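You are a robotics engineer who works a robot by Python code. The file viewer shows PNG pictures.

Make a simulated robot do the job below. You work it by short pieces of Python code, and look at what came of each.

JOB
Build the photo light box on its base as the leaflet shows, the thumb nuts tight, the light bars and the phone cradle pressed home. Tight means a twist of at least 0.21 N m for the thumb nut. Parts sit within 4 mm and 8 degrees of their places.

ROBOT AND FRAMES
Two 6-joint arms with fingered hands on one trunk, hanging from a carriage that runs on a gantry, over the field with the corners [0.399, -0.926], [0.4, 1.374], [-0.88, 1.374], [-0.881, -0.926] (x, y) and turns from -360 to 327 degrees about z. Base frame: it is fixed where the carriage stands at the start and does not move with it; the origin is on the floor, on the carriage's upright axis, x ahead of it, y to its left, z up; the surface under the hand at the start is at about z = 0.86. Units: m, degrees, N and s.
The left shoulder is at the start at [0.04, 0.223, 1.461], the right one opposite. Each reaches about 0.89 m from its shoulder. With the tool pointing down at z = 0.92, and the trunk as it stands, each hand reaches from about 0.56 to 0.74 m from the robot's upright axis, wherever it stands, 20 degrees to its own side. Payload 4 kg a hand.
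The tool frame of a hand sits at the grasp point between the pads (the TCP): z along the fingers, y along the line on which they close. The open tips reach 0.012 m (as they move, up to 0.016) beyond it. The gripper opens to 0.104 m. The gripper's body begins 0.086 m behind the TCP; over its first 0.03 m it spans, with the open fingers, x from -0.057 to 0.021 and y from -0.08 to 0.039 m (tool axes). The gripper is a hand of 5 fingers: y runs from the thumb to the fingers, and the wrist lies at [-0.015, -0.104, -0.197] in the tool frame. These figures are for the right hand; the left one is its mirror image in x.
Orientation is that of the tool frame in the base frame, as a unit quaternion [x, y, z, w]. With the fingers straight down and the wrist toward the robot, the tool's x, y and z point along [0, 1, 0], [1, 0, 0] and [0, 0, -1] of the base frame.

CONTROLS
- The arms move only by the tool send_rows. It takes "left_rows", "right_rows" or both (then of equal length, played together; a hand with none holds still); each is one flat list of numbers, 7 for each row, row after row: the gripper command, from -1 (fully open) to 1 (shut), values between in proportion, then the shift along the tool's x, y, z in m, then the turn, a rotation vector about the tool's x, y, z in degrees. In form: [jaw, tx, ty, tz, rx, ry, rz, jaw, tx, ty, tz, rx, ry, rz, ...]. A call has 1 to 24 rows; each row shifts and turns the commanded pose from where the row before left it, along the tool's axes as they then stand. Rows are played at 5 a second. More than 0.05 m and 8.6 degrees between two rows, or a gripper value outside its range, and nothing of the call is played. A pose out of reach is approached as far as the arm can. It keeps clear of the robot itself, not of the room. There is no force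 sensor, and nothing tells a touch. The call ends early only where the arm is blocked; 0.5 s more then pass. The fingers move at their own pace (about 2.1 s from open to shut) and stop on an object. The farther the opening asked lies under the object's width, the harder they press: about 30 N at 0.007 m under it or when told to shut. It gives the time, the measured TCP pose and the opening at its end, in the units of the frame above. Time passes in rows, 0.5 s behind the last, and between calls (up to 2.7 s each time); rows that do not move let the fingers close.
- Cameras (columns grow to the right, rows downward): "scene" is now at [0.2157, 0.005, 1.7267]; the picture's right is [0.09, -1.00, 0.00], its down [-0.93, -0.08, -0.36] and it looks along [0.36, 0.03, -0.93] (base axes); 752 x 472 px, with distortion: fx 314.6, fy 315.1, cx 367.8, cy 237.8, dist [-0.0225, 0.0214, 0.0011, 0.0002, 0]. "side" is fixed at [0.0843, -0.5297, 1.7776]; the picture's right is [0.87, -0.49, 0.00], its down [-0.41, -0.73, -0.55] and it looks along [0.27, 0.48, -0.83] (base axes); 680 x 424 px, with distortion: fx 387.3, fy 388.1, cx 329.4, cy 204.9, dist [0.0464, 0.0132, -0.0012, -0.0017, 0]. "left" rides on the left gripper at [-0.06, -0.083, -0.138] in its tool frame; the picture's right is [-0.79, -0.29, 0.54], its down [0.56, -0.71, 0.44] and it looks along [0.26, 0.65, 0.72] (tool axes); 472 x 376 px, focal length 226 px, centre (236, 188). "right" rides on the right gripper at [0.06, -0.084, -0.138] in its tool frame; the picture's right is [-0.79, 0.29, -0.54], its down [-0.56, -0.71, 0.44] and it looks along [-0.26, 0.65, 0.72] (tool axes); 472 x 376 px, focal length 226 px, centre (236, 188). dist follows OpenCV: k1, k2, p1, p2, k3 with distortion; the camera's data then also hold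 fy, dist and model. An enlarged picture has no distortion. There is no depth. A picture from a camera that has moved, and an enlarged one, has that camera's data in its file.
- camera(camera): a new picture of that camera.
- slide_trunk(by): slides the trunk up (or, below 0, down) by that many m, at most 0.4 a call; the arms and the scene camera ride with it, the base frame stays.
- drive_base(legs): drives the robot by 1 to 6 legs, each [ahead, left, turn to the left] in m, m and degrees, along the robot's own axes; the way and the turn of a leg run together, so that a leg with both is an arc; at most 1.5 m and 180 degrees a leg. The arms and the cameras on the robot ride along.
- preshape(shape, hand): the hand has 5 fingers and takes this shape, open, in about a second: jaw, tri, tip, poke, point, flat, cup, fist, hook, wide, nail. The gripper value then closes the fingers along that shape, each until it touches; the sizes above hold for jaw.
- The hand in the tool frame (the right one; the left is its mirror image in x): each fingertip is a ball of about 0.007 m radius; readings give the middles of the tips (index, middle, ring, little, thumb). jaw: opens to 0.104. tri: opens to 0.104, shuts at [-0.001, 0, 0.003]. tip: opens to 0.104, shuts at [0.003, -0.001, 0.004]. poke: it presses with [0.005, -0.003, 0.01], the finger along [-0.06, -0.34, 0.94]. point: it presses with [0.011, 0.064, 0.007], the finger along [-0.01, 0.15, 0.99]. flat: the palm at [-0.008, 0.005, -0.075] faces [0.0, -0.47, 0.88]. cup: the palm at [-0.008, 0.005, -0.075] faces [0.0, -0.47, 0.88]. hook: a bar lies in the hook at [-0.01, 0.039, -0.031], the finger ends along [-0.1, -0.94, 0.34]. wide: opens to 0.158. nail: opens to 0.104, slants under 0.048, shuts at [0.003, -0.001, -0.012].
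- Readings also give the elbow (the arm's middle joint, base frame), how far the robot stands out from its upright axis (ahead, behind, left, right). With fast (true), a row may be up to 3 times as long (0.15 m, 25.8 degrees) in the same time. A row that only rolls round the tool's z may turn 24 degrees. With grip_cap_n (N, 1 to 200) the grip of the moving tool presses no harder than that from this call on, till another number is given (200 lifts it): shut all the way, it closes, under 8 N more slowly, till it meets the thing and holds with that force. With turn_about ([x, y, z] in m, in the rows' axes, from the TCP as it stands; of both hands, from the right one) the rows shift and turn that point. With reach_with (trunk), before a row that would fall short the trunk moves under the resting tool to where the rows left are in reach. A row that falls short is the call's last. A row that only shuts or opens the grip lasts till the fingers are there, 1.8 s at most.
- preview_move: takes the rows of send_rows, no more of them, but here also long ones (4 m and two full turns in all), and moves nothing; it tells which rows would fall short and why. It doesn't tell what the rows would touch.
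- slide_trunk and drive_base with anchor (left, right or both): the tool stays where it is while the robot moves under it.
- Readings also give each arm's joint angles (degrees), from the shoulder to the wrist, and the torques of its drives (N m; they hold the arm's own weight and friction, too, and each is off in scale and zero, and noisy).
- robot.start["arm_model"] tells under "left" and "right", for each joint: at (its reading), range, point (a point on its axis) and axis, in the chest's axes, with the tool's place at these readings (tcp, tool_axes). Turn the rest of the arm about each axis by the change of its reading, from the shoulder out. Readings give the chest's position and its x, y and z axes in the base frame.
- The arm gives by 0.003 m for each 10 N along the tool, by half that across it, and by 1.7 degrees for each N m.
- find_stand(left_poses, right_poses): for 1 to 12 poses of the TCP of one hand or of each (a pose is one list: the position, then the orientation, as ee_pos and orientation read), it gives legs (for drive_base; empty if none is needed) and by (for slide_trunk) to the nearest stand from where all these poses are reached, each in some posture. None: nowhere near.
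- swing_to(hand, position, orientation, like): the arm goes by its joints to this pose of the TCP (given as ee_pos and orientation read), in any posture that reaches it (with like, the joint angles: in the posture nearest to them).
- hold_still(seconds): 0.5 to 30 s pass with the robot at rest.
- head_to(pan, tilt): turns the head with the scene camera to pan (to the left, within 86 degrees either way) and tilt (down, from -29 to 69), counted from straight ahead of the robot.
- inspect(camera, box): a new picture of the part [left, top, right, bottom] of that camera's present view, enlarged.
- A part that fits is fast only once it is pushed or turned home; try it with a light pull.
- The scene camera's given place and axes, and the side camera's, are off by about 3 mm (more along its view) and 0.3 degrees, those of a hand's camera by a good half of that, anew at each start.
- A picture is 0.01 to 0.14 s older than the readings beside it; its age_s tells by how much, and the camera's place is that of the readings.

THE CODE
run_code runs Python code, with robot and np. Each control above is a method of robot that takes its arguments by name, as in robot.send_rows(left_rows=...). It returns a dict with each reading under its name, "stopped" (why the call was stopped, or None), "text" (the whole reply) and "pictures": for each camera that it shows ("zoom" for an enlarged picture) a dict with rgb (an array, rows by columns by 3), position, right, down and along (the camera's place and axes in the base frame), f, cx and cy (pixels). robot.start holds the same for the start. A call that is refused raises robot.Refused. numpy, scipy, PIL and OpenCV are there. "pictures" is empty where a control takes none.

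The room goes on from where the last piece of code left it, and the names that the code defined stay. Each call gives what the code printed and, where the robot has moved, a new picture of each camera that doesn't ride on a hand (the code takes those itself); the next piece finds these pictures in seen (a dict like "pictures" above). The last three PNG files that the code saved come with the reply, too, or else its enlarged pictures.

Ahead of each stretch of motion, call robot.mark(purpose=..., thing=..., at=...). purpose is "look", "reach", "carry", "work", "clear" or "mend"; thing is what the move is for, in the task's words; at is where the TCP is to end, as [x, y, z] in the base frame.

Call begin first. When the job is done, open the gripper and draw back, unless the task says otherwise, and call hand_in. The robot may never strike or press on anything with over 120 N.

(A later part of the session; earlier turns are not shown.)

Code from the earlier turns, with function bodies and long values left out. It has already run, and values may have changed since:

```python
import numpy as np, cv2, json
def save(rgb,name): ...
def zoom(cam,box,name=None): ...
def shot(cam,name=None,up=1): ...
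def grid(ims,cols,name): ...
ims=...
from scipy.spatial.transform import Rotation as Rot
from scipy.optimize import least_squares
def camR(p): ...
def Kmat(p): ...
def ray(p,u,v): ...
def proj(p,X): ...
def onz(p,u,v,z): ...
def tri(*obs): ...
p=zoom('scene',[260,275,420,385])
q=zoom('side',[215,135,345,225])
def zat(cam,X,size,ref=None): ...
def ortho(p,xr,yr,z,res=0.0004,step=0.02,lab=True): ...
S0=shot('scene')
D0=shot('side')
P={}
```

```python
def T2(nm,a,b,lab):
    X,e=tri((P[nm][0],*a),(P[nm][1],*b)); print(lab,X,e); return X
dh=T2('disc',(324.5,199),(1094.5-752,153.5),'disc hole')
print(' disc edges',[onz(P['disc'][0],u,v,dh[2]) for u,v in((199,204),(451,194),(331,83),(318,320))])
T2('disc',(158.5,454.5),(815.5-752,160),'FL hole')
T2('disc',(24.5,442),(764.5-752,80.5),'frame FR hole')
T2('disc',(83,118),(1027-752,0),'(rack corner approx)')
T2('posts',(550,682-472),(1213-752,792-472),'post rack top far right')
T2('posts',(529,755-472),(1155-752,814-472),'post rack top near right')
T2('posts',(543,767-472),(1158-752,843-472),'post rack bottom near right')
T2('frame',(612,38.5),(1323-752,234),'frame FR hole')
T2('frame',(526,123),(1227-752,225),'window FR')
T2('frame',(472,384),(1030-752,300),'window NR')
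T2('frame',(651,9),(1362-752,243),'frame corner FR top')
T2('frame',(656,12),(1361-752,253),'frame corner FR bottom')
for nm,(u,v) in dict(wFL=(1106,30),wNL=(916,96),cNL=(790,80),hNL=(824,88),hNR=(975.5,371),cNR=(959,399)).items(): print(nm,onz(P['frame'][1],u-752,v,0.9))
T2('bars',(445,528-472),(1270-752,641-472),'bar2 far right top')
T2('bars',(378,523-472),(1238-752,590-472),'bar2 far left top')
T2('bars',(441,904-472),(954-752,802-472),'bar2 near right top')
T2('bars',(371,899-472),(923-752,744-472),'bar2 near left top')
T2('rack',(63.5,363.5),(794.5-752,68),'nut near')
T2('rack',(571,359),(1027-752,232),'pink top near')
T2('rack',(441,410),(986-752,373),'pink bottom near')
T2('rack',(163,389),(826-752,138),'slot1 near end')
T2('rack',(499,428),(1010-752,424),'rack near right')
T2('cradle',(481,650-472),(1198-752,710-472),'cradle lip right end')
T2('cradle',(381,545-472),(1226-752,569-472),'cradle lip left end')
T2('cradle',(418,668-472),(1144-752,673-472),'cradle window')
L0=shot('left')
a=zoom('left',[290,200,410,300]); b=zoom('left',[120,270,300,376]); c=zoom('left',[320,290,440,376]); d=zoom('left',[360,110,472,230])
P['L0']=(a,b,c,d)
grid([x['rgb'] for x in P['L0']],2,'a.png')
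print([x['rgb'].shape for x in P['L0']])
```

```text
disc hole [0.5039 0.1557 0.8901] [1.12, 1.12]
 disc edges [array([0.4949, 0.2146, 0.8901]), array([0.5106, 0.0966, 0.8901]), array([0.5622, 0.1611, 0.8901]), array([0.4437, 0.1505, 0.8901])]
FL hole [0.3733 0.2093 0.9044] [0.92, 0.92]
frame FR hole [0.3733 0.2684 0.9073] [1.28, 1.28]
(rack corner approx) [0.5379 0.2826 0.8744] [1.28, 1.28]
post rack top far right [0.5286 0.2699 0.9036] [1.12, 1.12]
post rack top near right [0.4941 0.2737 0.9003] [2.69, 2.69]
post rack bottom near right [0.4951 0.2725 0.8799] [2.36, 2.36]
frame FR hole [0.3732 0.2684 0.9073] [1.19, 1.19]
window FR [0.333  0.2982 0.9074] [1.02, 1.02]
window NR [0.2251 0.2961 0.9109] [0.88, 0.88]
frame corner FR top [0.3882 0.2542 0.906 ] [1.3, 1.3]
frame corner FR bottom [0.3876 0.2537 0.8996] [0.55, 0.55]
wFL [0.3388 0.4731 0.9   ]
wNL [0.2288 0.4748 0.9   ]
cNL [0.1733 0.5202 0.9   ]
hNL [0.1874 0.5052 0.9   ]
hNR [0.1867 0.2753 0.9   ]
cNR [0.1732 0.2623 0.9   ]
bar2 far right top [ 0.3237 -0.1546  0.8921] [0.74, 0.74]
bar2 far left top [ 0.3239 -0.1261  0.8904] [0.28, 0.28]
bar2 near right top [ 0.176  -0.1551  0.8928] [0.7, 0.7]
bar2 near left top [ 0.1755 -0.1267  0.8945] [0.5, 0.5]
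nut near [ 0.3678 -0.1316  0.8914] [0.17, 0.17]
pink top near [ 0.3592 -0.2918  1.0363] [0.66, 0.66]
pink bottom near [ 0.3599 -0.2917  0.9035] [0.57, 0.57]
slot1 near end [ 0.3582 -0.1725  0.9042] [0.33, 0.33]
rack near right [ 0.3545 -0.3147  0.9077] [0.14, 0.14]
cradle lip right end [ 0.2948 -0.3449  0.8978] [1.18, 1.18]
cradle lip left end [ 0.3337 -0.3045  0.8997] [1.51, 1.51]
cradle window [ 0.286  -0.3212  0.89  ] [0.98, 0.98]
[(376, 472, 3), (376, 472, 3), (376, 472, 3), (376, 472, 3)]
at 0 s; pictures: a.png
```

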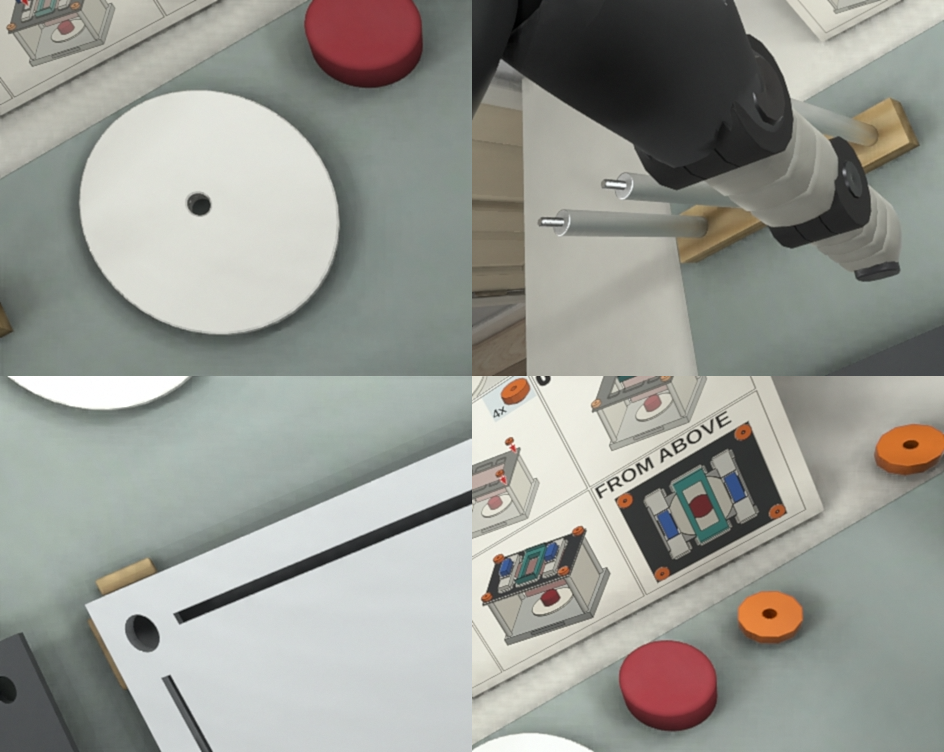

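```python
import time
R0=shot('right')
P['R0']=(zoom('right',[60,170,200,290]),zoom('right',[0,60,130,220]),zoom('right',[0,260,150,376]),zoom('right',[240,280,400,376]))
grid([x['rgb'] for x in P['R0']],2,'a.png')
P['far']=(zat('scene',[0.55,-0.1,0.89],125,S0),zat('side',[0.55,-0.17,0.93],113,D0),zat('side',[0.52,0.38,1.0],113,D0),zat('scene',[0.28,0.095,0.905],150,S0))
grid([x['rgb'] for x in P['far']],2,'b.png')
# shelf front edge: two planes through the cameras
def plane(p,a,b):
    o,d1=ray(p,*a);_,d2=ray(p,*b);n=np.cross(d1,d2);n/=np.linalg.norm(n);return n,n@o
n1,c1=plane(S0,(100,131),(700,174)); n2,c2=plane(D0,(380,28),(655,272))
for y in(-0.3,0,0.3):
    print('shelf lower front edge',y,np.linalg.solve(np.array([n1,n2,[0,1,0]]),[c1,c2,y]))
print('leaflet corner BR',tri((S0,412,227),(L0,432,153)), 'BL',tri((S0,274,211),(D0,347,104),(L0,254,246)))
print('leaflet TR',tri((D0,476,116),(L0,372,0)))
```

```text
shelf lower front edge -0.3 [ 0.4813 -0.3     1.3726]
shelf lower front edge 0 [0.486  0.     1.3649]
shelf lower front edge 0.3 [0.4908 0.3    1.3572]
leaflet corner BR (array([ 0.5988, -0.0939,  0.8555]), [0.94, 0.94]) BL (array([0.6184, 0.3228, 0.8723]), [10.53, 11.13, 1.22])
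leaflet TR (array([ 0.7299, -0.096 ,  1.122 ]), [3.34, 3.34])
at 0 s; pictures: a.png, b.png
```

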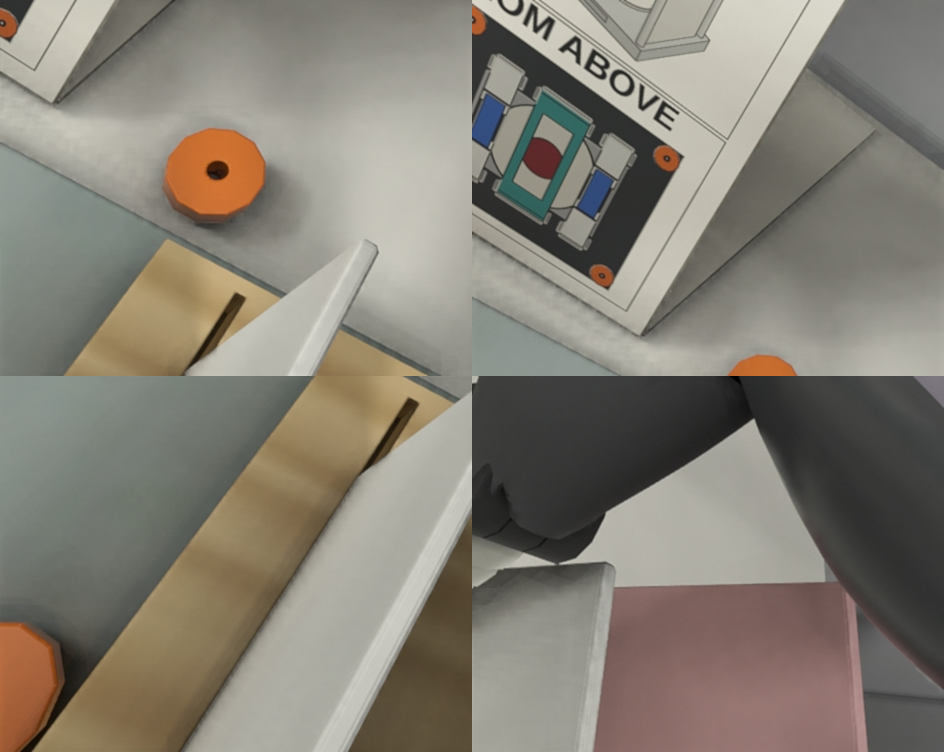

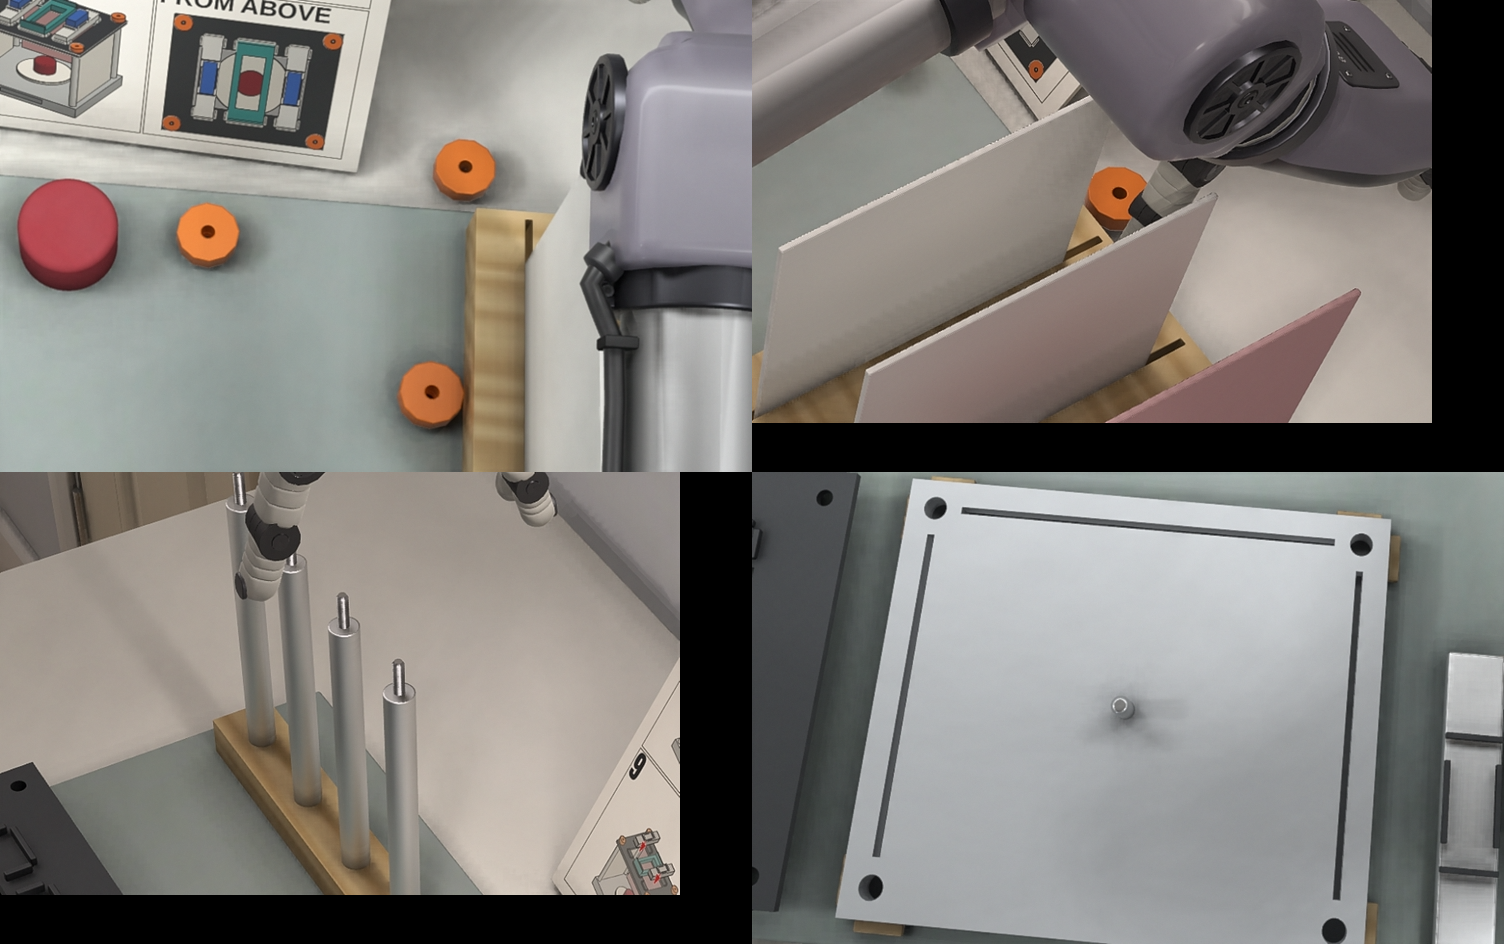

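```python
def meta(p): return {k:v for k,v in p.items() if k!='rgb'}
OBS=[]
def ob(name,cam,p,u,v,s=1.0): OBS.append((name,cam,meta(p),float(u),float(v),s))
CAL={c:np.zeros(6) for c in('scene','side','left','right')}
def corr(p,cam,d=None):
    d=CAL[cam] if d is None else d
    R=camR(p); R2=Rot.from_rotvec(d[3:]).as_matrix().T@R
    q=dict(p); q['position']=np.array(p['position'])+R.T@d[:3]; q['right'],q['down'],q['along']=R2; q['cam']=cam
    return q
sd,dd=P['disc']; a,b,c,d=P['L0']; ra,rb,rc,rd=P['R0']; sf,df,dp,sb=P['far']
ob('dischole','scene',sd,324.5,199);ob('dischole','side',dd,342.5,153.5);ob('dischole','left',a,198.5,203.5)
ob('hFL','scene',sd,158.5,454.5);ob('hFL','side',dd,63.5,160);ob('hFL','left',c,142.5,633-376);ob('hFL','scene',sb,935.5-752,508-472)
ob('cFL','scene',sd,131,420);ob('cFL','side',dd,77,130);ob('cFL','left',c,85.5,604-376)
ob('sB_L','scene',sb,962-752,510.5-472);ob('sB_L','left',c,177,618-376);ob('sB_L','side',dd,77,180.5)
ob('sL_F','scene',sb,930.5-752,534.5-472);ob('sL_F','left',c,167,677-376);ob('sL_F','side',dd,38,171)
ob('hNL','scene',sb,870.5-752,887-472);ob('hNL','side',q,122.5,174)
ob('pin','scene',sb,1119.5-752,705.5-472);ob('pin','side',q,338.5,218.5)
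ob('frhFR','scene',P['frame'][0],612,38.5);ob('frhFR','side',P['frame'][1],571,234)
ob('frwNR','scene',P['frame'][0],472,384);ob('frwNR','side',P['frame'][1],278,300)
ob('frwFR','scene',P['frame'][0],526,123);ob('frwFR','side',P['frame'][1],475,225)
ob('nutA','scene',sf,465,166.5);ob('nutA','side',df,1119.5-752,193);ob('nutA','left',d,910.5-472,444.5-376);ob('nutA','right',ra,217,170)
ob('nutB','scene',sf,207.5,231.5);ob('nutB','left',d,769-472,613.5-376)
ob('nutD','scene',P['rack'][0],63.5,363.5);ob('nutD','side',P['rack'][1],42.5,68)
ob('leafBR','scene',sf,357,171,2);ob('leafBR','left',d,823-472,513-376,2);ob('leafBR','right',ra,54,102,2);ob('leafBR','right',rb,642-472,335,2)
ob('lfBR','scene',sf,315,141.5);ob('lfBR','side',df,1036-752,69.5);ob('lfBR','left',d,777-472,511.5-376);ob('lfBR','right',rb,601.5-472,275.5)
ob('lfTR','scene',sf,333,41.5);ob('lfTR','left',d,743-472,432-376);ob('lfTR','right',rb,667-472,158.5)
ob('lfTL','scene',sf,184,22.5);ob('lfTL','left',d,625-472,500.5-376)
ob('lfBL','scene',sf,171.5,123);ob('lfBL','left',d,662-472,573.5-376)
ob('rackFL','scene',sf,476,209);ob('rackFL','right',ra,167,239)
ob('slot1F','scene',sf,528.5,220);ob('slot1F','right',ra,239.5,294.5);ob('slot1F','side',df,1100.5-752,238.5)
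ob('pinkTF','side',df,1358-752,290,2);ob('pinkTF','right',rd,849-472,582-376,3)
ob('w2TF','side',df,1214-752,194,2);ob('w2TF','right',rd,609-472,564-376,3)
ob('pinkTN','scene',P['rack'][0],571,359,2);ob('pinkTN','side',P['rack'][1],275,232,2)
ob('slot1N','scene',P['rack'][0],163,389);ob('slot1N','side',P['rack'][1],74,138)
ob('post4','side',dp,238,473-472,4);ob('post4','left',b,539-472,221,2)
ob('post3sh','side',dp,293,563-472,2);ob('post3sh','left',b,624-472,186,2)
ob('post4sh','side',dp,241,504-472,2);ob('post4sh','left',b,563-472,223,2)
OBS=[o for o in OBS if o[0]!='post4']
SIG={'scene':(0.003,0.3),'side':(0.003,0.3),'left':(0.0017,0.17),'right':(0.0017,0.17)}
def BA(same_z=(),verbose=True):
    global PT
    names=sorted({o[0] for o in OBS if sum(1 for k in OBS if k[0]==o[0])>1})
    obs=[o for o in OBS if o[0] in names]
    cams=list(CAL)
    X0=np.array([tri(*[(corr(o[2],o[1]),o[3],o[4]) for o in obs if o[0]==n])[0] for n in names])
    x0=np.r_[np.concatenate([CAL[c] for c in cams]),X0.ravel()]
    def res(x):
        X=x[24:].reshape(-1,3);r=[]
        for n,c,p,u,v,s in obs:
            i=cams.index(c);pp=corr(p,c,x[6*i:6*i+6]);Xi=X[names.index(n)]
            dist=np.linalg.norm(Xi-pp['position'])
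            sg=np.hypot(0.8*s,(0.0004 if c!='side' else 0.0001)*p['f']/dist)
            r+=list((proj(pp,Xi)[0]-[u,v])/sg)
        for i,c in enumerate(cams):
            t,a_=SIG[c]; r+=list(x[6*i:6*i+3]/np.array([t/1.4,t/1.4,t*1.2]))+list(x[6*i+3:6*i+6]/np.radians(a_))
        for g in same_z:
            z=np.array([X[names.index(n)][2] for n in g if n in names]); r+=list((z-z.mean())/0.0002)
        return np.array(r)
    s=least_squares(res,x0,x_scale=0.001,loss='soft_l1')
    for i,c in enumerate(cams): CAL[c]=s.x[6*i:6*i+6]
    PT=dict(zip(names,s.x[24:].reshape(-1,3)))
    C=np.linalg.inv(s.jac.T@s.jac); sd_=np.sqrt(np.diag(C))
    if verbose:
        for i,c in enumerate(cams): print(c,(CAL[c][:3]*1000).round(1),np.degrees(CAL[c][3:]).round(2),'+-',(sd_[6*i:6*i+3]*1000).round(1))
        r=res(s.x)
        for j,n in enumerate(names): print(n,PT[n],(sd_[24+3*j:27+3*j]*1000).round(1),[round(float(np.hypot(r[2*k],r[2*k+1])),1) for k,o in enumerate(obs) if o[0]==n])
SAMEZ=[['hFL','cFL','sB_L','sL_F','hNL','hFR','hNR'],['frhFR','frwNR','frwFR'],['nutB','nutD'],['rackFL','slot1F','slot1N'],['post3sh','post4sh']]
BA(SAMEZ)
```

```text
scene [-0.5  0.4 -1.9] [-0.11 -0.1   0.25] +- [1.9 1.8 2. ]
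side [-0.5  0.4  0.4] [-0.07 -0.15 -0.17] +- [1.8 1.9 2.8]
left [ 0.8  0.2 -0.3] [-0.04  0.15  0.02] +- [1.3 1.1 1.5]
right [ 0.2 -1.2  0.5] [0.11 0.04 0.06] +- [1.1 1.5 1.8]
cFL [0.3865 0.229  0.8975] [1.5 1.8 2.8] [0.5, 0.4, 0.5]
dischole [0.5025 0.159  0.8856] [1.7 1.6 2.9] [0.3, 0.4, 0.6]
frhFR [0.3716 0.2738 0.9003] [1.6 2.1 3.2] [0.2, 0.2]
frwFR [0.3311 0.304  0.9003] [1.6 2.2 3.2] [0.7, 0.7]
frwNR [0.2225 0.3041 0.9003] [1.6 2.2 3.2] [0.6, 0.7]
hFL [0.3716 0.2141 0.8975] [1.5 1.7 2.8] [0.5, 0.4, 0.3, 0.2]
hNL [0.1817 0.2142 0.8975] [1.6 1.8 2.8] [0.1, 0.1]
leafBR [ 0.5907 -0.0924  0.864 ] [1.9 1.4 3. ] [0.6, 1.4, 0.3, 0.4]
lfBL [0.6025 0.0016 0.8793] [2.3 1.5 3.9] [0.1, 0.1]
lfBR [ 0.5984 -0.0698  0.8794] [1.8 1.4 2.5] [0.2, 0.1, 0.0, 0.2]
lfTL [ 0.6325 -0.0004  0.9297] [2.4 1.5 3.4] [0.1, 0.1]
lfTR [ 0.6281 -0.0716  0.9302] [1.9 1.4 2.2] [0.1, 0.1, 0.1]
nutA [ 0.593  -0.1446  0.8757] [1.9 1.4 2.6] [0.3, 0.1, 0.1, 0.2]
nutB [ 0.5432 -0.0196  0.8877] [1.8 1.4 2.5] [0.2, 0.2]
nutD [ 0.3654 -0.1299  0.8877] [1.5 1.4 2.5] [0.1, 0.1]
pin [0.2765 0.099  0.9248] [1.5 1.6 2.8] [0.4, 0.4]
pinkTF [ 0.5552 -0.2902  1.0342] [1.7 1.6 1.8] [0.1, 0.1]
pinkTN [ 0.3566 -0.291   1.0346] [1.5 1.5 2.2] [0.1, 0.1]
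post3sh [0.512  0.423  1.0433] [3.8 7.9 7.2] [0.3, 0.4]
post4sh [0.511  0.48   1.0433] [3.8 8.8 7.2] [0.1, 0.1]
rackFL [ 0.5607 -0.1459  0.9004] [1.8 1.4 2.4] [0.6, 0.4]
sB_L [0.3717 0.1993 0.8975] [1.5 1.7 2.8] [0.4, 0.4, 1.1]
sL_F [0.3571 0.214  0.8975] [1.5 1.7 2.8] [0.5, 0.4, 0.4]
slot1F [ 0.5569 -0.1705  0.9004] [1.8 1.4 2.4] [0.1, 0.7, 0.6]
slot1N [ 0.3558 -0.171   0.9004] [1.5 1.4 2.4] [0.4, 0.3]
w2TF [ 0.535  -0.2302  1.0341] [1.6 1.5 1.8] [0.3, 0.2]
at 0 s; pictures: none, as the robot has not moved
```

```python
cs=lambda p:corr(p,'scene'); cd=lambda p:corr(p,'side')
save(ortho(cs(sb),[0.155,0.40],[-0.045,0.245],0.8975,res=0.0003,step=0.01),'a.png')
fr=zat('side',[0.277,0.39,0.9],130,D0); P['frame2']=fr
save(ortho(cd(fr),[0.155,0.40],[0.245,0.535],0.9003,res=0.0003,step=0.01),'b.png')
for nm,(u,v) in dict(hFR=(1361-752,544.5-472),hNR=(1334-752,930.5-472),cFR=(1391-752,519-472),cNL=(836-752,917-472),sBR=(1334-752,542-472),sRF=(1359.5-752,572-472),sRN=(1336.5-752,899-472),sLN=(876-752,856-472)).items(): print(nm,onz(cs(sb),u,v,0.8975))
def T2(nm,a,b,lab):
    X,e=tri((cs(P[nm][0]),*a),(cd(P[nm][1]),*b)); print(lab,X,e); return X
T2('bars',(445,528-472),(1270-752,641-472),'bar2 far right top')
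T2('bars',(378,523-472),(1238-752,590-472),'bar2 far left top')
T2('bars',(441,904-472),(954-752,802-472),'bar2 near right top')
T2('bars',(371,899-472),(923-752,744-472),'bar2 near left top')
T2('cradle',(481,650-472),(1198-752,710-472),'cradle lip right end')
T2('cradle',(381,545-472),(1226-752,569-472),'cradle lip left end')
T2('cradle',(418,668-472),(1144-752,673-472),'cradle window')
T2('posts',(550,682-472),(1213-752,792-472),'post rack top far right')
T2('posts',(529,755-472),(1155-752,814-472),'post rack top near right')
T2('posts',(543,767-472),(1158-752,843-472),'post rack bottom near right')
print('cap',tri((cs(sd),564.5,143),(corr(d,'left'),668-472,678-376)))
print(' disc edges',[onz(cs(sd),u,v,0.8856) for u,v in((199,204),(451,194),(331,83),(318,320))])
print('cap edges',[onz(cs(sd),u,v,0.90) for u,v in((514.5,143),(614.5,143))])
print('nut edges',[onz(cs(sf),u,v,0.8877) for u,v in((177,232),(239,232))], 'nutC',onz(cs(sf),431.5,392,0.8877))
print('posts sh',[onz(cd(dp),u,v-472,1.0433) for u,v in((399,692),(344,626),(293,563),(241,504))])
print('posts foot',[onz(cd(P['posts'][1]),u-752,v-472,0.897) for u,v in((1159,770),(1109,704),(1061,642),(1015,583))])
```

```text
hFR [ 0.3718 -0.0158  0.8975]
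hNR [ 0.1819 -0.016   0.8975]
cFR [ 0.3868 -0.0309  0.8975]
cNL [0.1667 0.2285 0.8975]
sBR [ 0.3719 -0.0014  0.8975]
sRF [ 0.3572 -0.0161  0.8975]
sRN [ 0.1963 -0.0161  0.8975]
sLN [0.1961 0.214  0.8975]
bar2 far right top [ 0.3211 -0.153   0.8882] [0.42, 0.42]
bar2 far left top [ 0.3214 -0.1244  0.8863] [0.05, 0.05]
bar2 near right top [ 0.1728 -0.1534  0.8877] [0.05, 0.05]
bar2 near left top [ 0.1724 -0.1249  0.8892] [0.06, 0.06]
cradle lip right end [ 0.2921 -0.344   0.8947] [0.12, 0.12]
cradle lip left end [ 0.331  -0.3035  0.8968] [0.66, 0.66]
cradle window [ 0.2833 -0.3203  0.8867] [0.03, 0.03]
post rack top far right [0.5273 0.274  0.8988] [0.55, 0.55]
post rack top near right [0.4929 0.2782 0.8947] [1.11, 1.11]
post rack bottom near right [0.4939 0.2771 0.8742] [0.8, 0.8]
cap (array([0.5348, 0.0468, 0.9007]), [0.04, 0.04])
 disc edges [array([0.4947, 0.2181, 0.8856]), array([0.51  , 0.0991, 0.8856]), array([0.5622, 0.1639, 0.8856]), array([0.4429, 0.1537, 0.8856])]
cap edges [array([0.533 , 0.0704, 0.9   ]), array([0.5371, 0.0232, 0.9   ])]
nut edges [array([ 0.5416, -0.0051,  0.8877]), array([ 0.5441, -0.0348,  0.8877])] nutC [ 0.4722 -0.1286  0.8877]
posts sh [array([0.5117, 0.308 , 1.0433]), array([0.5116, 0.3656, 1.0433]), array([0.5123, 0.4229, 1.0433]), array([0.511 , 0.4802, 1.0433])]
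posts foot [array([0.5104, 0.3041, 0.897 ]), array([0.5108, 0.3626, 0.897 ]), array([0.5107, 0.4203, 0.897 ]), array([0.5104, 0.4777, 0.897 ])]
at 0 s; pictures: a.png, b.png
```

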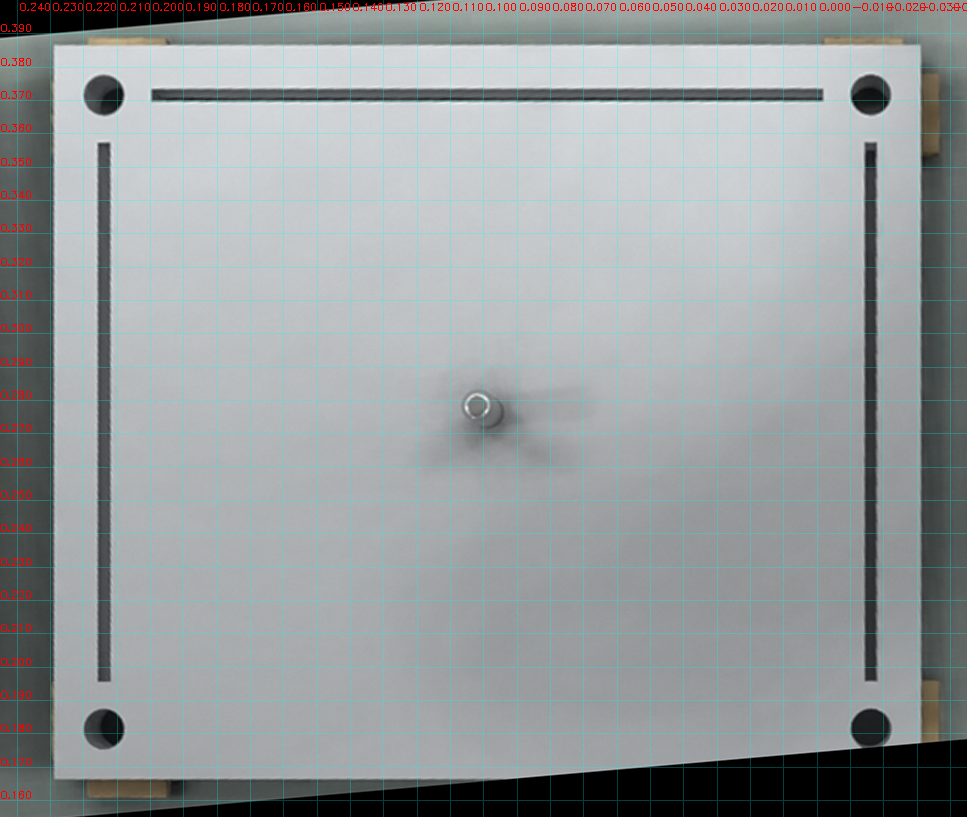

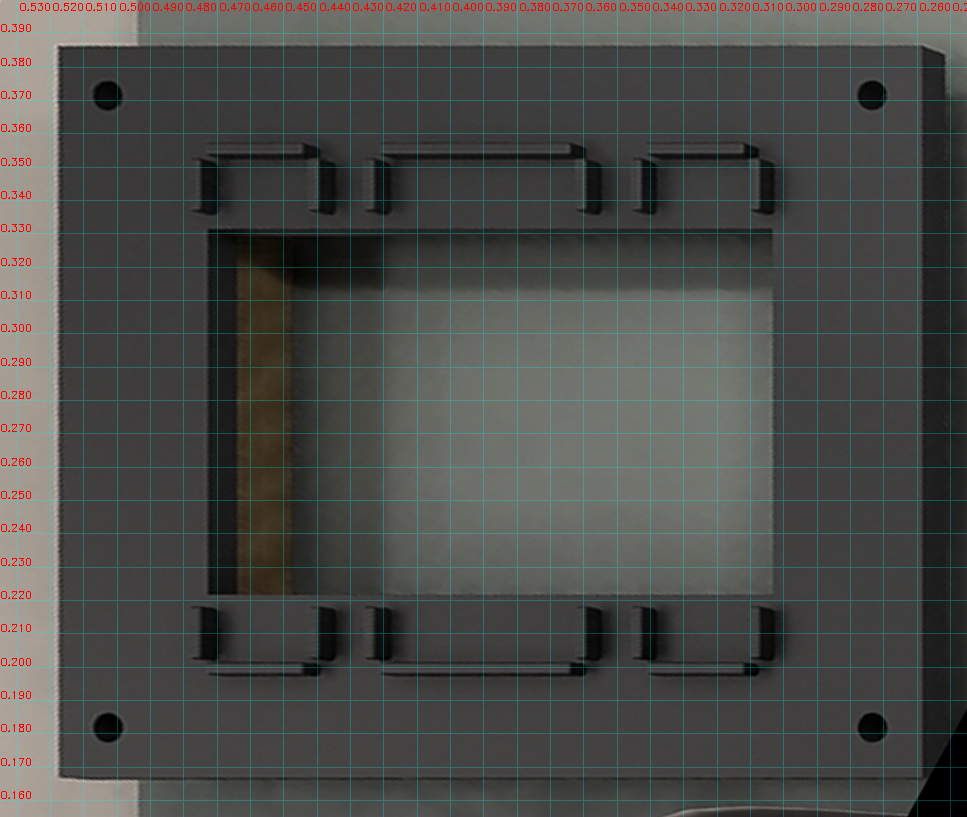

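```python
AM=robot.start['arm_model']
IDX=[0,1,3,4,5,6]
def _rot(ax,th):
    x,y,z=ax;c=np.cos(th);s=np.sin(th);C=1-c
    return np.array([[c+x*x*C,x*y*C-z*s,x*z*C+y*s],[y*x*C+z*s,c+y*y*C,y*z*C-x*s],[z*x*C-y*s,z*y*C+x*s,c+z*z*C]])
MD={}
for h in('left','right'):
    m=AM[h]; U,_,Vt=np.linalg.svd(np.array(m['tool_axes']).T)
    MD[h]=dict(q0=np.array(m['at'])[IDX],lim=np.array(m['range'])[IDX],pt=np.array(m['point'])[IDX],ax=np.array([np.array(m['axis'][i])/np.linalg.norm(m['axis'][i]) for i in IDX]),tcp=np.array(m['tcp']),R=U@Vt)
def fk(h,q,full=False):
    m=MD[h];R=np.eye(3);t=np.zeros(3);pts=[];axs=[]
    for i in range(6):
        pts.append(R@m['pt'][i]+t);axs.append(R@m['ax'][i])
        Ri=_rot(m['ax'][i],np.radians(q[i]-m['q0'][i])); t=R@(m['pt'][i]-Ri@m['pt'][i])+t; R=R@Ri
    p=R@m['tcp']+t;Rt=R@m['R']
    return (p,Rt,np.array(pts),np.array(axs)) if full else (p,Rt)
def ik(h,p,R,q,it=60,clip=True):
    q=np.array(q,float);lim=MD[h]['lim']
    for _ in range(it):
        pp,RR,pts,axs=fk(h,q,True)
        e=np.r_[p-pp,0.2*Rot.from_matrix(R@RR.T).as_rotvec()]
        if np.linalg.norm(e)<2e-5: break
        J=np.vstack([np.cross(axs,pp-pts).T,0.2*axs.T])
        dq=np.degrees(J.T@np.linalg.solve(J@J.T+1e-5*np.eye(6),e))
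        mx=np.abs(dq).max()
        if mx>15:dq*=15/mx
        q=q+dq
        if clip:q=np.clip(q,lim[:,0],lim[:,1])
    return q,np.linalg.norm(e)
def margin(h,q):
    lim=MD[h]['lim'];return float(np.minimum(q-lim[:,0],lim[:,1]-q).min())
RD=np.array([[0,1,0],[1,0,0],[0,0,-1.]]).T
def Rz(a): return _rot([0,0,1],np.radians(a))
def down(yaw=0,pitch=0,roll=0):
    # yaw about world z; pitch>0: fingers point ahead (about tool x); roll about tool y
    return Rz(yaw)@RD@_rot([1,0,0],-np.radians(pitch))@_rot([0,1,0],np.radians(roll))
print(down(0,30))
QN={'right':np.array([17.3,-7.9,84.2,-8.2,-64.6,0.9]),'left':np.array([17.3,-7.9,84.2,8.2,-64.6,-0.9])}
print(fk('left',QN['left']),fk('right',QN['right']))
for yaw in(0,45,90,-45,-90):
  for z in(-0.57,-0.40):
    print('right yaw',yaw,'z rel',z)
    for x in np.arange(0.7,0.15,-0.1):
        s=''
        for y in np.arange(0.1,-0.65,-0.1):
            q_,e=ik('right',np.array([x,y,z]),down(yaw),QN['right']+[0,20,0,0,0,0])
            s+=' %3d'%margin('right',q_) if e<1e-3 else '   .'
        print('  %.1f'%x,s)
```

```text
[[ 0.     0.866  0.5  ]
 [ 1.     0.     0.   ]
 [ 0.     0.5   -0.866]]
(array([ 0.5839,  0.1534, -0.4863]), array([[ 0.0809,  0.9967, -0.0114],
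       [ 0.9624, -0.0811, -0.2591],
       [-0.2592,  0.01  , -0.9658]])) (array([ 0.5839, -0.2147, -0.4806]), array([[ 0.0002,  1.    , -0.0007],
       [ 1.    , -0.0002,  0.0008],
       [ 0.0008, -0.0007, -1.    ]]))
right yaw 0 z rel -0.57
  0.7    .   .   .   .   .   .   .   .
  0.6    .   .   5  15  26  36  31   .
  0.5    .   .   .  12  27  41  52  45
  0.4    .   .   .   9  28  44  51  58
  0.3    .   .   .   6  29  31  29  33
  0.2    .   .   .   4  17  13   .  10
right yaw 0 z rel -0.4
  0.7    .   .   5  15  26  36  23   .
  0.6    .   .   .  12  27  41  47  51
  0.5    .   .   .   7  29  34  43  58
  0.4    .   .   .   .  12  17   .   .
  0.3    .   .   .   .   .   .   .   .
  0.2    .   .   .   .   .   .   .   .
right yaw 45 z rel -0.57
  0.7    .   .   .   .   .   .   .   .
  0.6    .   3  13  23  34   .   .   .
  0.5    .   .   9  23  37  48  42   .
  0.4    .   .   5  24  42  52  54  33
  0.3    .   .   1  24  30  37  40  55
  0.2    .   .   .  18  20  15  17  30
right yaw 45 z rel -0.4
  0.7    .   4  13  23  33   .   .   .
  0.6    .   .   9  23  28  31  32   .
  0.5    .   .   3  19  27  36  37  31
  0.4    .   .   .  14  16  25  42  52
  0.3    .   .   .   .   4   .   .   .
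  0.2    .   .   .   .   .   .   .   .
right yaw 90 z rel -0.57
  0.7    .   .   .   .   .   .   .   .
  0.6    .   .   .   .   .   .   .   .
  0.5    .   4  15  24  24   .   .   .
  0.4    .   .  12  20  22  23  21   .
  0.3    .   .   9  21  28  33  29   .
  0.2    .   .   5  23  27  32  36  30
right yaw 90 z rel -0.4
  0.7    .   .   .   .   .   .   .   .
  0.6    .   5  13  10  10   .   .   .
  0.5    .   .   1   1   4   5   4   .
  0.4    .   .   .   .  12  19  15   4
  0.3    .   .   .   4  12  25   .  28
  0.2    .   .   .   .   .   .   .   .
right yaw -45 z rel -0.57
  0.7    .   .   .   .   .   .   .   .
  0.6    .   .   1   9  19  28  31   .
  0.5    .   .   .   5  17  30  42  50
  0.4    .   .   .   1  16  32  47  58
  0.3    .   .   .   .  14  35  36  36
  0.2    .   .   .   .  14  20  16  14
right yaw -45 z rel -0.4
  0.7    .   .   1   9  18  28  26   .
  0.6    .   .   .   4  17  30  40  50
  0.5    .   .   .   .  14  27  33  44
  0.4    .   .   .   .  11  21  25  30
  0.3    .   .   .   .   5   6   .   .
  0.2    .   .   .   .   .   .   .   .
right yaw -90 z rel -0.57
  0.7    .   .   .   .   .   .   .   .
  0.6    .   .   .   .   .   .   .   .
  0.5    .   .   .   4  14  25  35  29
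  0.4    .   .   .   0  12  26  34  43
  0.3    .   .   .   .   9  26  33  42
  0.2    .   .   .   .   7  27  31  28
right yaw -90 z rel -0.4
  0.7    .   .   .   .   .   .   .   .
  0.6    .   .   .   4  14  20  27  28
  0.5    .   .   .   .  10  10  14  22
  0.4    .   .   .   .   7   4   6  16
  0.3    .   .   .   .   1   2   5   .
  0.2    .   .   .   .   .   4   .   .
at 0 s; pictures: none, as the robot has not moved
```

```python
QN['left']=ik('left',np.array([0.55,0.3,-0.5]),down(0),np.array([17.3,10,84.2,8,-64.6,0]))[0]
QN['right']=ik('right',np.array([0.55,-0.3,-0.5]),down(0),np.array([17.3,10,84.2,-8,-64.6,0]))[0]
print(QN)
def tochest(st,p,R):
    Rc=Rz(st[2]); return Rc.T@(np.array(p)-[st[0],st[1],st[3]]),Rc.T@R
def reach(h,st,p,R,q=None):
    pc,Rc=tochest(st,p,R); q_,e=ik(h,pc,Rc,QN[h] if q is None else q,it=25)
    return (margin(h,q_) if e<1e-3 else -e*500),q_
def best_stand(poses,x0,fix={},show=True):
    from scipy.optimize import minimize
    sc=np.array([0.1,0.1,20,0.1])
    def mk(x):
        st=np.array(x0)+x*sc; st[3]=min(st[3],1.54)
        for k,v in fix.items(): st[k]=v
        return st
    def f(x):
        st=mk(x); m=np.array([reach(h,st,p,R)[0] for h,p,R in poses]); return np.log(np.exp(-m/3).sum())*3
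    s=minimize(f,np.zeros(4),method='Nelder-Mead',options=dict(maxfev=120,initial_simplex=np.vstack([np.zeros(4),np.eye(4)*[0.6,0.6,0.6,-0.6]])))
    st=mk(s.x)
    if show: showst(poses,st)
    return st
def showst(poses,st):
    print('stand',np.round(st,3))
    for h,p,R in poses:
        m,q_=reach(h,st,p,R); print('  ',h,np.round(p,3),'%.0f'%m,q_.round(0))
BC=np.array([0.2768,0.099]); HOLES={'FL':BC+[0.095,0.115],'FR':BC+[0.095,-0.115],'NL':BC+[-0.095,0.115],'NR':BC+[-0.095,-0.115]}
t=time.time()
for h,x0 in(('left',[-0.1,-0.1,-10,1.54]),('right',[-0.1,0.4,10,1.54])):
    A=[(h,[0.5025,0.159,0.883],down(0)),(h,[0.535,0.047,0.887],down(0)),(h,[*BC,0.91],down(0)),(h,[*BC,0.98],down(0))]
    B=[(h,[0.511,0.304,1.03],down(0)),(h,[0.511,0.478,1.03],down(0))]+[(h,[*v,1.08],down(0)) for v in HOLES.values()]
    best_stand(A+B,x0)
print(time.time()-t)
```

```text
{'right': array([ 11.2207,   4.4748,  89.4963,   4.4988, -63.7218,  -0.0489]), 'left': array([ 11.1989,   4.4706,  89.5322,   4.4948, -63.7348,  -0.0533])}
stand [ 0.009 -0.225  6.376  1.54 ]
   left [0.502 0.159 0.883] 30 [ 15.   7.  56.  19. -36. -18.]
   left [0.535 0.047 0.887] 18 [ 17.  -5.  53.  -1. -33.  -6.]
   left [0.277 0.099 0.91 ] 29 [-27.   6. 102.  11. -38.  -8.]
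   left [0.277 0.099 0.98 ] 27 [-31.   8. 117.   9. -49.  -3.]
   left [0.511 0.304 1.03 ] 50 [ 17.  27.  73.  36. -56. -17.]
   left [0.511 0.478 1.03 ] -23 [ 40.  36.  32.  56. -54. -50.]
   left [0.372 0.214 1.08 ] 27 [-17.  37. 117.  29. -58.  11.]
   left [ 0.372 -0.016  1.08 ] -12 [-14. -23. 123. -13. -71. -21.]
   left [0.182 0.214 1.08 ] -21 [-66.  75. 120. -37. -28. 101.]
   left [ 0.182 -0.016  1.08 ] -22 [-50. -23. 144.   2. -59. -39.]
stand [-0.127  0.425  5.112  1.54 ]
   right [0.502 0.159 0.883] 17 [ 36.   4.  19.   2. -18.   2.]
   right [0.535 0.047 0.887] -20 [ 40.  13.  17.  18. -21. -13.]
   right [0.277 0.099 0.91 ] 36 [-16.  13.  91.   7. -38.   8.]
   right [0.277 0.099 0.98 ] 38 [-20.  17. 106.   8. -50.  13.]
   right [0.511 0.304 1.03 ] 11 [ 24. -12.  66. -18. -54.  12.]
   right [0.511 0.478 1.03 ] -23 [ 34. -23.  40. -44. -45.  36.]
   right [0.372 0.214 1.08 ] 18 [  1.  -5. 109.  -8. -73.   3.]
   right [ 0.372 -0.016  1.08 ] 42 [ -8.  42. 102.  32. -55.  16.]
   right [0.182 0.214 1.08 ] 6 [-32. -17. 136. -10. -66.  -7.]
   right [ 0.182 -0.016  1.08 ] -14 [-61.  71. 116. -20. -28.  93.]
19.844701290130615
at 0 s; pictures: none, as the robot has not moved
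```

```python
def _rotv(ax,th):
    K=np.array([[0,-ax[2],ax[1]],[ax[2],0,-ax[0]],[-ax[1],ax[0],0]])
    return np.eye(3)+np.sin(th)[:,None,None]*K+(1-np.cos(th))[:,None,None]*(K@K)
def fkv(h,Q):
    m=MD[h];N=len(Q);R=np.tile(np.eye(3),(N,1,1));t=np.zeros((N,3));pts=[];axs=[]
    for i in range(6):
        pts.append(R@m['pt'][i]+t);axs.append(R@m['ax'][i])
        Ri=_rotv(m['ax'][i],np.radians(Q[:,i]-m['q0'][i])); t=np.einsum('nij,nj->ni',R,m['pt'][i]-Ri@m['pt'][i])+t; R=R@Ri
    return R@m['tcp']+t,R@m['R'],np.stack(pts,1),np.stack(axs,1)
def ikv(h,Pp,Rr,Q=None,it=22):
    N=len(Pp);Q=np.tile(QN[h],(N,1)) if Q is None else Q.copy();lim=MD[h]['lim']
    for _ in range(it):
        p,R,pts,axs=fkv(h,Q)
        e=np.c_[Pp-p,0.2*Rot.from_matrix(Rr@R.transpose(0,2,1)).as_rotvec()]
        Jt=np.concatenate([np.cross(axs,p[:,None]-pts),0.2*axs],2)
        dq=np.degrees(np.einsum('nij,nj->ni',Jt,np.linalg.solve(Jt.transpose(0,2,1)@Jt+1e-5*np.eye(6),e[...,None])[...,0]))
        dq*=np.minimum(1,18/(np.abs(dq).max(1)+1e-9))[:,None]
        Q=np.clip(Q+dq,lim[:,0],lim[:,1])
    en=np.linalg.norm(e,axis=1)
    m=np.minimum(Q-lim[:,0],lim[:,1]-Q).min(1)
    m=np.minimum(m,np.minimum(Q[:,2]-12,-Q[:,4]-3))
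    return np.where(en<1e-3,m,-1-en*500),Q
def scan(h,poses,stands):
    stands=np.array(stands);Rc=_rotv(np.array([0,0,1.]),np.radians(stands[:,2]));o=stands[:,[0,1,3]]
    out=[]
    for p,R in poses:
        out.append(ikv(h,np.einsum('nji,nj->ni',Rc,np.array(p)-o),Rc.transpose(0,2,1)@R)[0])
    return np.array(out)
import itertools
t=time.time()
ST=list(itertools.product(np.arange(-0.25,0.06,0.05),np.arange(-0.3,0.11,0.05),(-20,-10,0,10,20),(1.54,)))
ST=np.array(ST)
yaws=(-90,-60,-30,0,30)
tg={'disc':[0.5025,0.159,0.883],'cap':[0.535,0.047,0.887],'pin':[*BC,0.95]}
for i,y in enumerate((0.304,0.362,0.42,0.478)): tg['p%d'%i]=[0.511,y,1.04]
for k,v in HOLES.items(): tg[k]=[*v,1.06]
MM={k:scan('left',[(v,down(y)) for y in yaws],ST) for k,v in tg.items()}
print(time.time()-t)
def rank(keys,n=4,mask=None):
    m=np.min([MM[k].max(0) for k in keys],0)
    if mask is not None:m=np.where(mask,m,-999)
    print(keys)
    for i in np.argsort(-m)[:n]: print('  ',ST[i].round(2),' '.join('%s:%d@%d'%(k,MM[k][:,i].max(),yaws[MM[k][:,i].argmax()]) for k in keys))
rank(list(tg)); rank(['disc','cap','pin']); rank(['p0','p1','p2','p3','FL','FR','NL','NR']);rank(['p0','p1','FR','NR']);rank(['p2','p3','FL','NL']);rank(['disc','cap','pin','p0','p1','FR','NR'])
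```

```text
6.0749475955963135
['disc', 'cap', 'pin', 'p0', 'p1', 'p2', 'p3', 'FL', 'FR', 'NL', 'NR']
   [ -0.1   -0.15 -10.     1.54] disc:26@0 cap:21@0 pin:38@-60 p0:51@30 p1:49@30 p2:44@30 p3:26@30 FL:43@-60 FR:28@-60 NL:13@30 NR:10@-90
   [ -0.1   -0.1  -10.     1.54] disc:32@-30 cap:18@-30 pin:37@-60 p0:55@-30 p1:51@30 p2:48@30 p3:42@30 FL:38@-60 FR:17@-60 NL:12@30 NR:9@-90
   [ -0.15  -0.1  -20.     1.54] disc:23@0 cap:7@0 pin:43@-90 p0:55@30 p1:49@30 p2:43@30 p3:33@30 FL:42@-60 FR:34@-60 NL:14@30 NR:12@-90
   [ -0.1   -0.1  -20.     1.54] disc:34@-30 cap:33@-30 pin:38@-90 p0:54@30 p1:50@30 p2:43@30 p3:36@30 FL:44@-90 FR:27@-60 NL:7@30 NR:7@-90
['disc', 'cap', 'pin']
   [ 0.05 -0.3   0.    1.54] disc:41@-30 cap:38@-30 pin:40@-90
   [ 0.05 -0.25  0.    1.54] disc:44@-30 cap:36@-60 pin:39@-90
   [ -0.    -0.2  -10.     1.54] disc:38@-30 cap:39@-60 pin:35@-90
   [ -0.05  -0.2  -10.     1.54] disc:39@-30 cap:35@-30 pin:42@-90
['p0', 'p1', 'p2', 'p3', 'FL', 'FR', 'NL', 'NR']
   [ -0.2   -0.05 -20.     1.54] p0:48@30 p1:44@30 p2:36@30 p3:20@30 FL:48@-60 FR:27@-60 NL:23@-90 NR:16@-90
   [ -0.15  -0.05 -20.     1.54] p0:51@30 p1:54@30 p2:48@30 p3:42@30 FL:38@-60 FR:24@-60 NL:13@30 NR:14@-90
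   [ -0.15  -0.1  -20.     1.54] p0:55@30 p1:49@30 p2:43@30 p3:33@30 FL:42@-60 FR:34@-60 NL:14@30 NR:12@-90
   [ -0.1   -0.15 -10.     1.54] p0:51@30 p1:49@30 p2:44@30 p3:26@30 FL:43@-60 FR:28@-60 NL:13@30 NR:10@-90
['p0', 'p1', 'FR', 'NR']
   [ -0.2   -0.1  -20.     1.54] p0:45@30 p1:37@30 FR:35@-60 NR:18@-90
   [ -0.2   -0.15 -20.     1.54] p0:39@30 p1:26@30 FR:39@-60 NR:18@-90
   [ -0.15  -0.2  -10.     1.54] p0:38@30 p1:22@30 FR:33@-60 NR:16@-90
   [ -0.2   -0.05 -20.     1.54] p0:48@30 p1:44@30 FR:27@-60 NR:16@-90
['p2', 'p3', 'FL', 'NL']
   [ -0.25   0.1  -20.     1.54] p2:34@0 p3:24@0 FL:39@-60 NL:26@-90
   [-0.1  -0.1   0.    1.54] p2:40@30 p3:26@30 FL:37@-30 NL:22@-90
   [-0.05 -0.15  0.    1.54] p2:48@30 p3:34@30 FL:39@-60 NL:21@-90
   [ 0.05 -0.2  20.    1.54] p2:37@30 p3:20@30 FL:34@-30 NL:23@-90
['disc', 'cap', 'pin', 'p0', 'p1', 'FR', 'NR']
   [-0.05 -0.3   0.    1.54] disc:13@30 cap:23@0 pin:50@-60 p0:41@30 p1:19@30 FR:32@-60 NR:13@-90
   [-0.   -0.3  10.    1.54] disc:21@0 cap:22@0 pin:43@-60 p0:44@30 p1:26@30 FR:26@-30 NR:12@-90
   [ -0.15  -0.2  -20.     1.54] disc:20@0 cap:12@0 pin:49@-90 p0:45@30 p1:38@30 FR:34@-60 NR:12@-90
   [ -0.1   -0.25 -10.     1.54] disc:20@0 cap:21@0 pin:43@-60 p0:45@30 p1:32@30 FR:33@-60 NR:12@-90
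at 0 s; pictures: none, as the robot has not moved
```

```python
def q6(r,h): return np.array(r[h+'_joint angles'])[IDX]
st=np.array([-0.12,-0.1,-20,1.54])
qs=MD['left']['q0']
for tgt,R in(([0.40,0.15,1.03],down(-20)),([0.5025,0.159,0.98],down(-20)),([0.35,0.15,1.08],down(-20))):
    m,qe=reach('left',st,tgt,R); print(tgt,m,qe)
    for s in np.linspace(0,1,9):
        p,Rr,pts,_=fk('left',qs+(qe-qs)*s,True); W=lambda x:Rz(st[2])@x+st[[0,1,3]]
        print('   tcp',W(p).round(3),'wrist',W(pts[4]).round(3),'z',(Rz(st[2])@Rr[:,2]).round(2))
print(robot.find_stand(left_poses=[[0.5025,0.159,0.883,*Rot.from_matrix(down(-20)).as_quat()],[0.277,0.099,0.91,*Rot.from_matrix(down(-20)).as_quat()]])['text'])
r=robot.preview_move(right_rows=[-1,0,0,-0.12,0,0,0,-1,-0.1,-0.08,-0.03,0,0,0]);print(r['text'],r.keys())
```

```text
[0.4, 0.15, 1.03] 35.156694816849 [-17.382   31.735  108.8433  22.7398 -52.4583  12.3513]
   tcp [ 0.376 -0.071  1.296] wrist [ 0.284 -0.02   1.493] z [-0. -0. -1.]
   tcp [ 0.342 -0.151  1.319] wrist [ 0.278 -0.002  1.473] z [-0.14 -0.51 -0.85]
   tcp [ 0.305 -0.19   1.39 ] wrist [0.278 0.022 1.456] z [-0.36 -0.87 -0.33]
   tcp [ 0.313 -0.167  1.479] wrist [0.285 0.051 1.436] z [-0.32 -0.87  0.37]
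   tcp [ 0.382 -0.092  1.524] wrist [0.297 0.081 1.41 ] z [ 0.12 -0.53  0.84]
   tcp [0.478 0.005 1.477] wrist [0.31  0.113 1.375] z [ 0.71 -0.07  0.7 ]
   tcp [0.536 0.088 1.34 ] wrist [0.319 0.143 1.332] z [0.97 0.24 0.03]
   tcp [0.509 0.136 1.168] wrist [0.319 0.173 1.281] z [ 0.67  0.24 -0.71]
   tcp [0.4  0.15 1.03] wrist [0.307 0.2   1.227] z [-0. -0. -1.]
[0.5025, 0.159, 0.98] 48.8187149659435 [  4.2216  25.8187  80.1202  29.3044 -48.4573  -5.7499]
   tcp [ 0.376 -0.071  1.296] wrist [ 0.284 -0.02   1.493] z [-0. -0. -1.]
   tcp [ 0.357 -0.155  1.324] wrist [ 0.296 -0.005  1.479] z [-0.16 -0.51 -0.85]
   tcp [ 0.34  -0.196  1.4  ] wrist [0.316 0.017 1.463] z [-0.37 -0.87 -0.33]
   tcp [ 0.372 -0.171  1.49 ] wrist [0.342 0.045 1.441] z [-0.31 -0.87  0.38]
   tcp [ 0.465 -0.086  1.529] wrist [0.371 0.078 1.409] z [ 0.13 -0.51  0.85]
   tcp [0.576 0.025 1.467] wrist [0.397 0.112 1.364] z [0.69 0.01 0.72]
   tcp [0.637 0.12  1.312] wrist [0.415 0.146 1.307] z [0.93 0.36 0.05]
   tcp [0.609 0.166 1.124] wrist [0.42  0.179 1.243] z [ 0.63  0.35 -0.69]
   tcp [0.502 0.159 0.98 ] wrist [0.409 0.209 1.177] z [ 0.  0. -1.]
[0.35, 0.15, 1.08] 20.287090861861344 [-30.3191  41.9811 123.7129  18.9771 -52.5268  27.8699]
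   tcp [ 0.376 -0.071  1.296] wrist [ 0.284 -0.02   1.493] z [-0. -0. -1.]
   tcp [ 0.336 -0.144  1.314] wrist [0.268 0.002 1.47 ] z [-0.14 -0.51 -0.85]
   tcp [ 0.288 -0.18   1.378] wrist [0.259 0.029 1.452] z [-0.35 -0.87 -0.35]
   tcp [ 0.28  -0.162  1.463] wrist [0.256 0.059 1.435] z [-0.32 -0.89  0.34]
   tcp [ 0.335 -0.096  1.513] wrist [0.259 0.09  1.415] z [ 0.13 -0.59  0.8 ]
   tcp [ 0.421 -0.012  1.48 ] wrist [0.265 0.12  1.39 ] z [ 0.73 -0.18  0.66]
   tcp [0.476 0.063 1.363] wrist [0.269 0.149 1.358] z [ 1.    0.1  -0.01]
   tcp [0.453 0.117 1.208] wrist [0.268 0.175 1.319] z [ 0.68  0.15 -0.72]
   tcp [0.35 0.15 1.08] wrist [0.257 0.2   1.277] z [ 0. -0. -1.]
legs: [[0.075, 0.0, 0.0]]
by: 0.0
every row is in reach
right fingertips at the last pose, as now bent (base frame): [[0.562, -0.304, 1.128], [0.563, -0.325, 1.127], [0.563, -0.346, 1.131], [0.559, -0.37, 1.149], [0.445, -0.315, 1.129]] dict_keys(['stopped', 'text', 'every row is in reach', 'right fingertips at the last pose, as now bent (base frame)', 'pictures'])
at 0 s; pictures: scene, side
```

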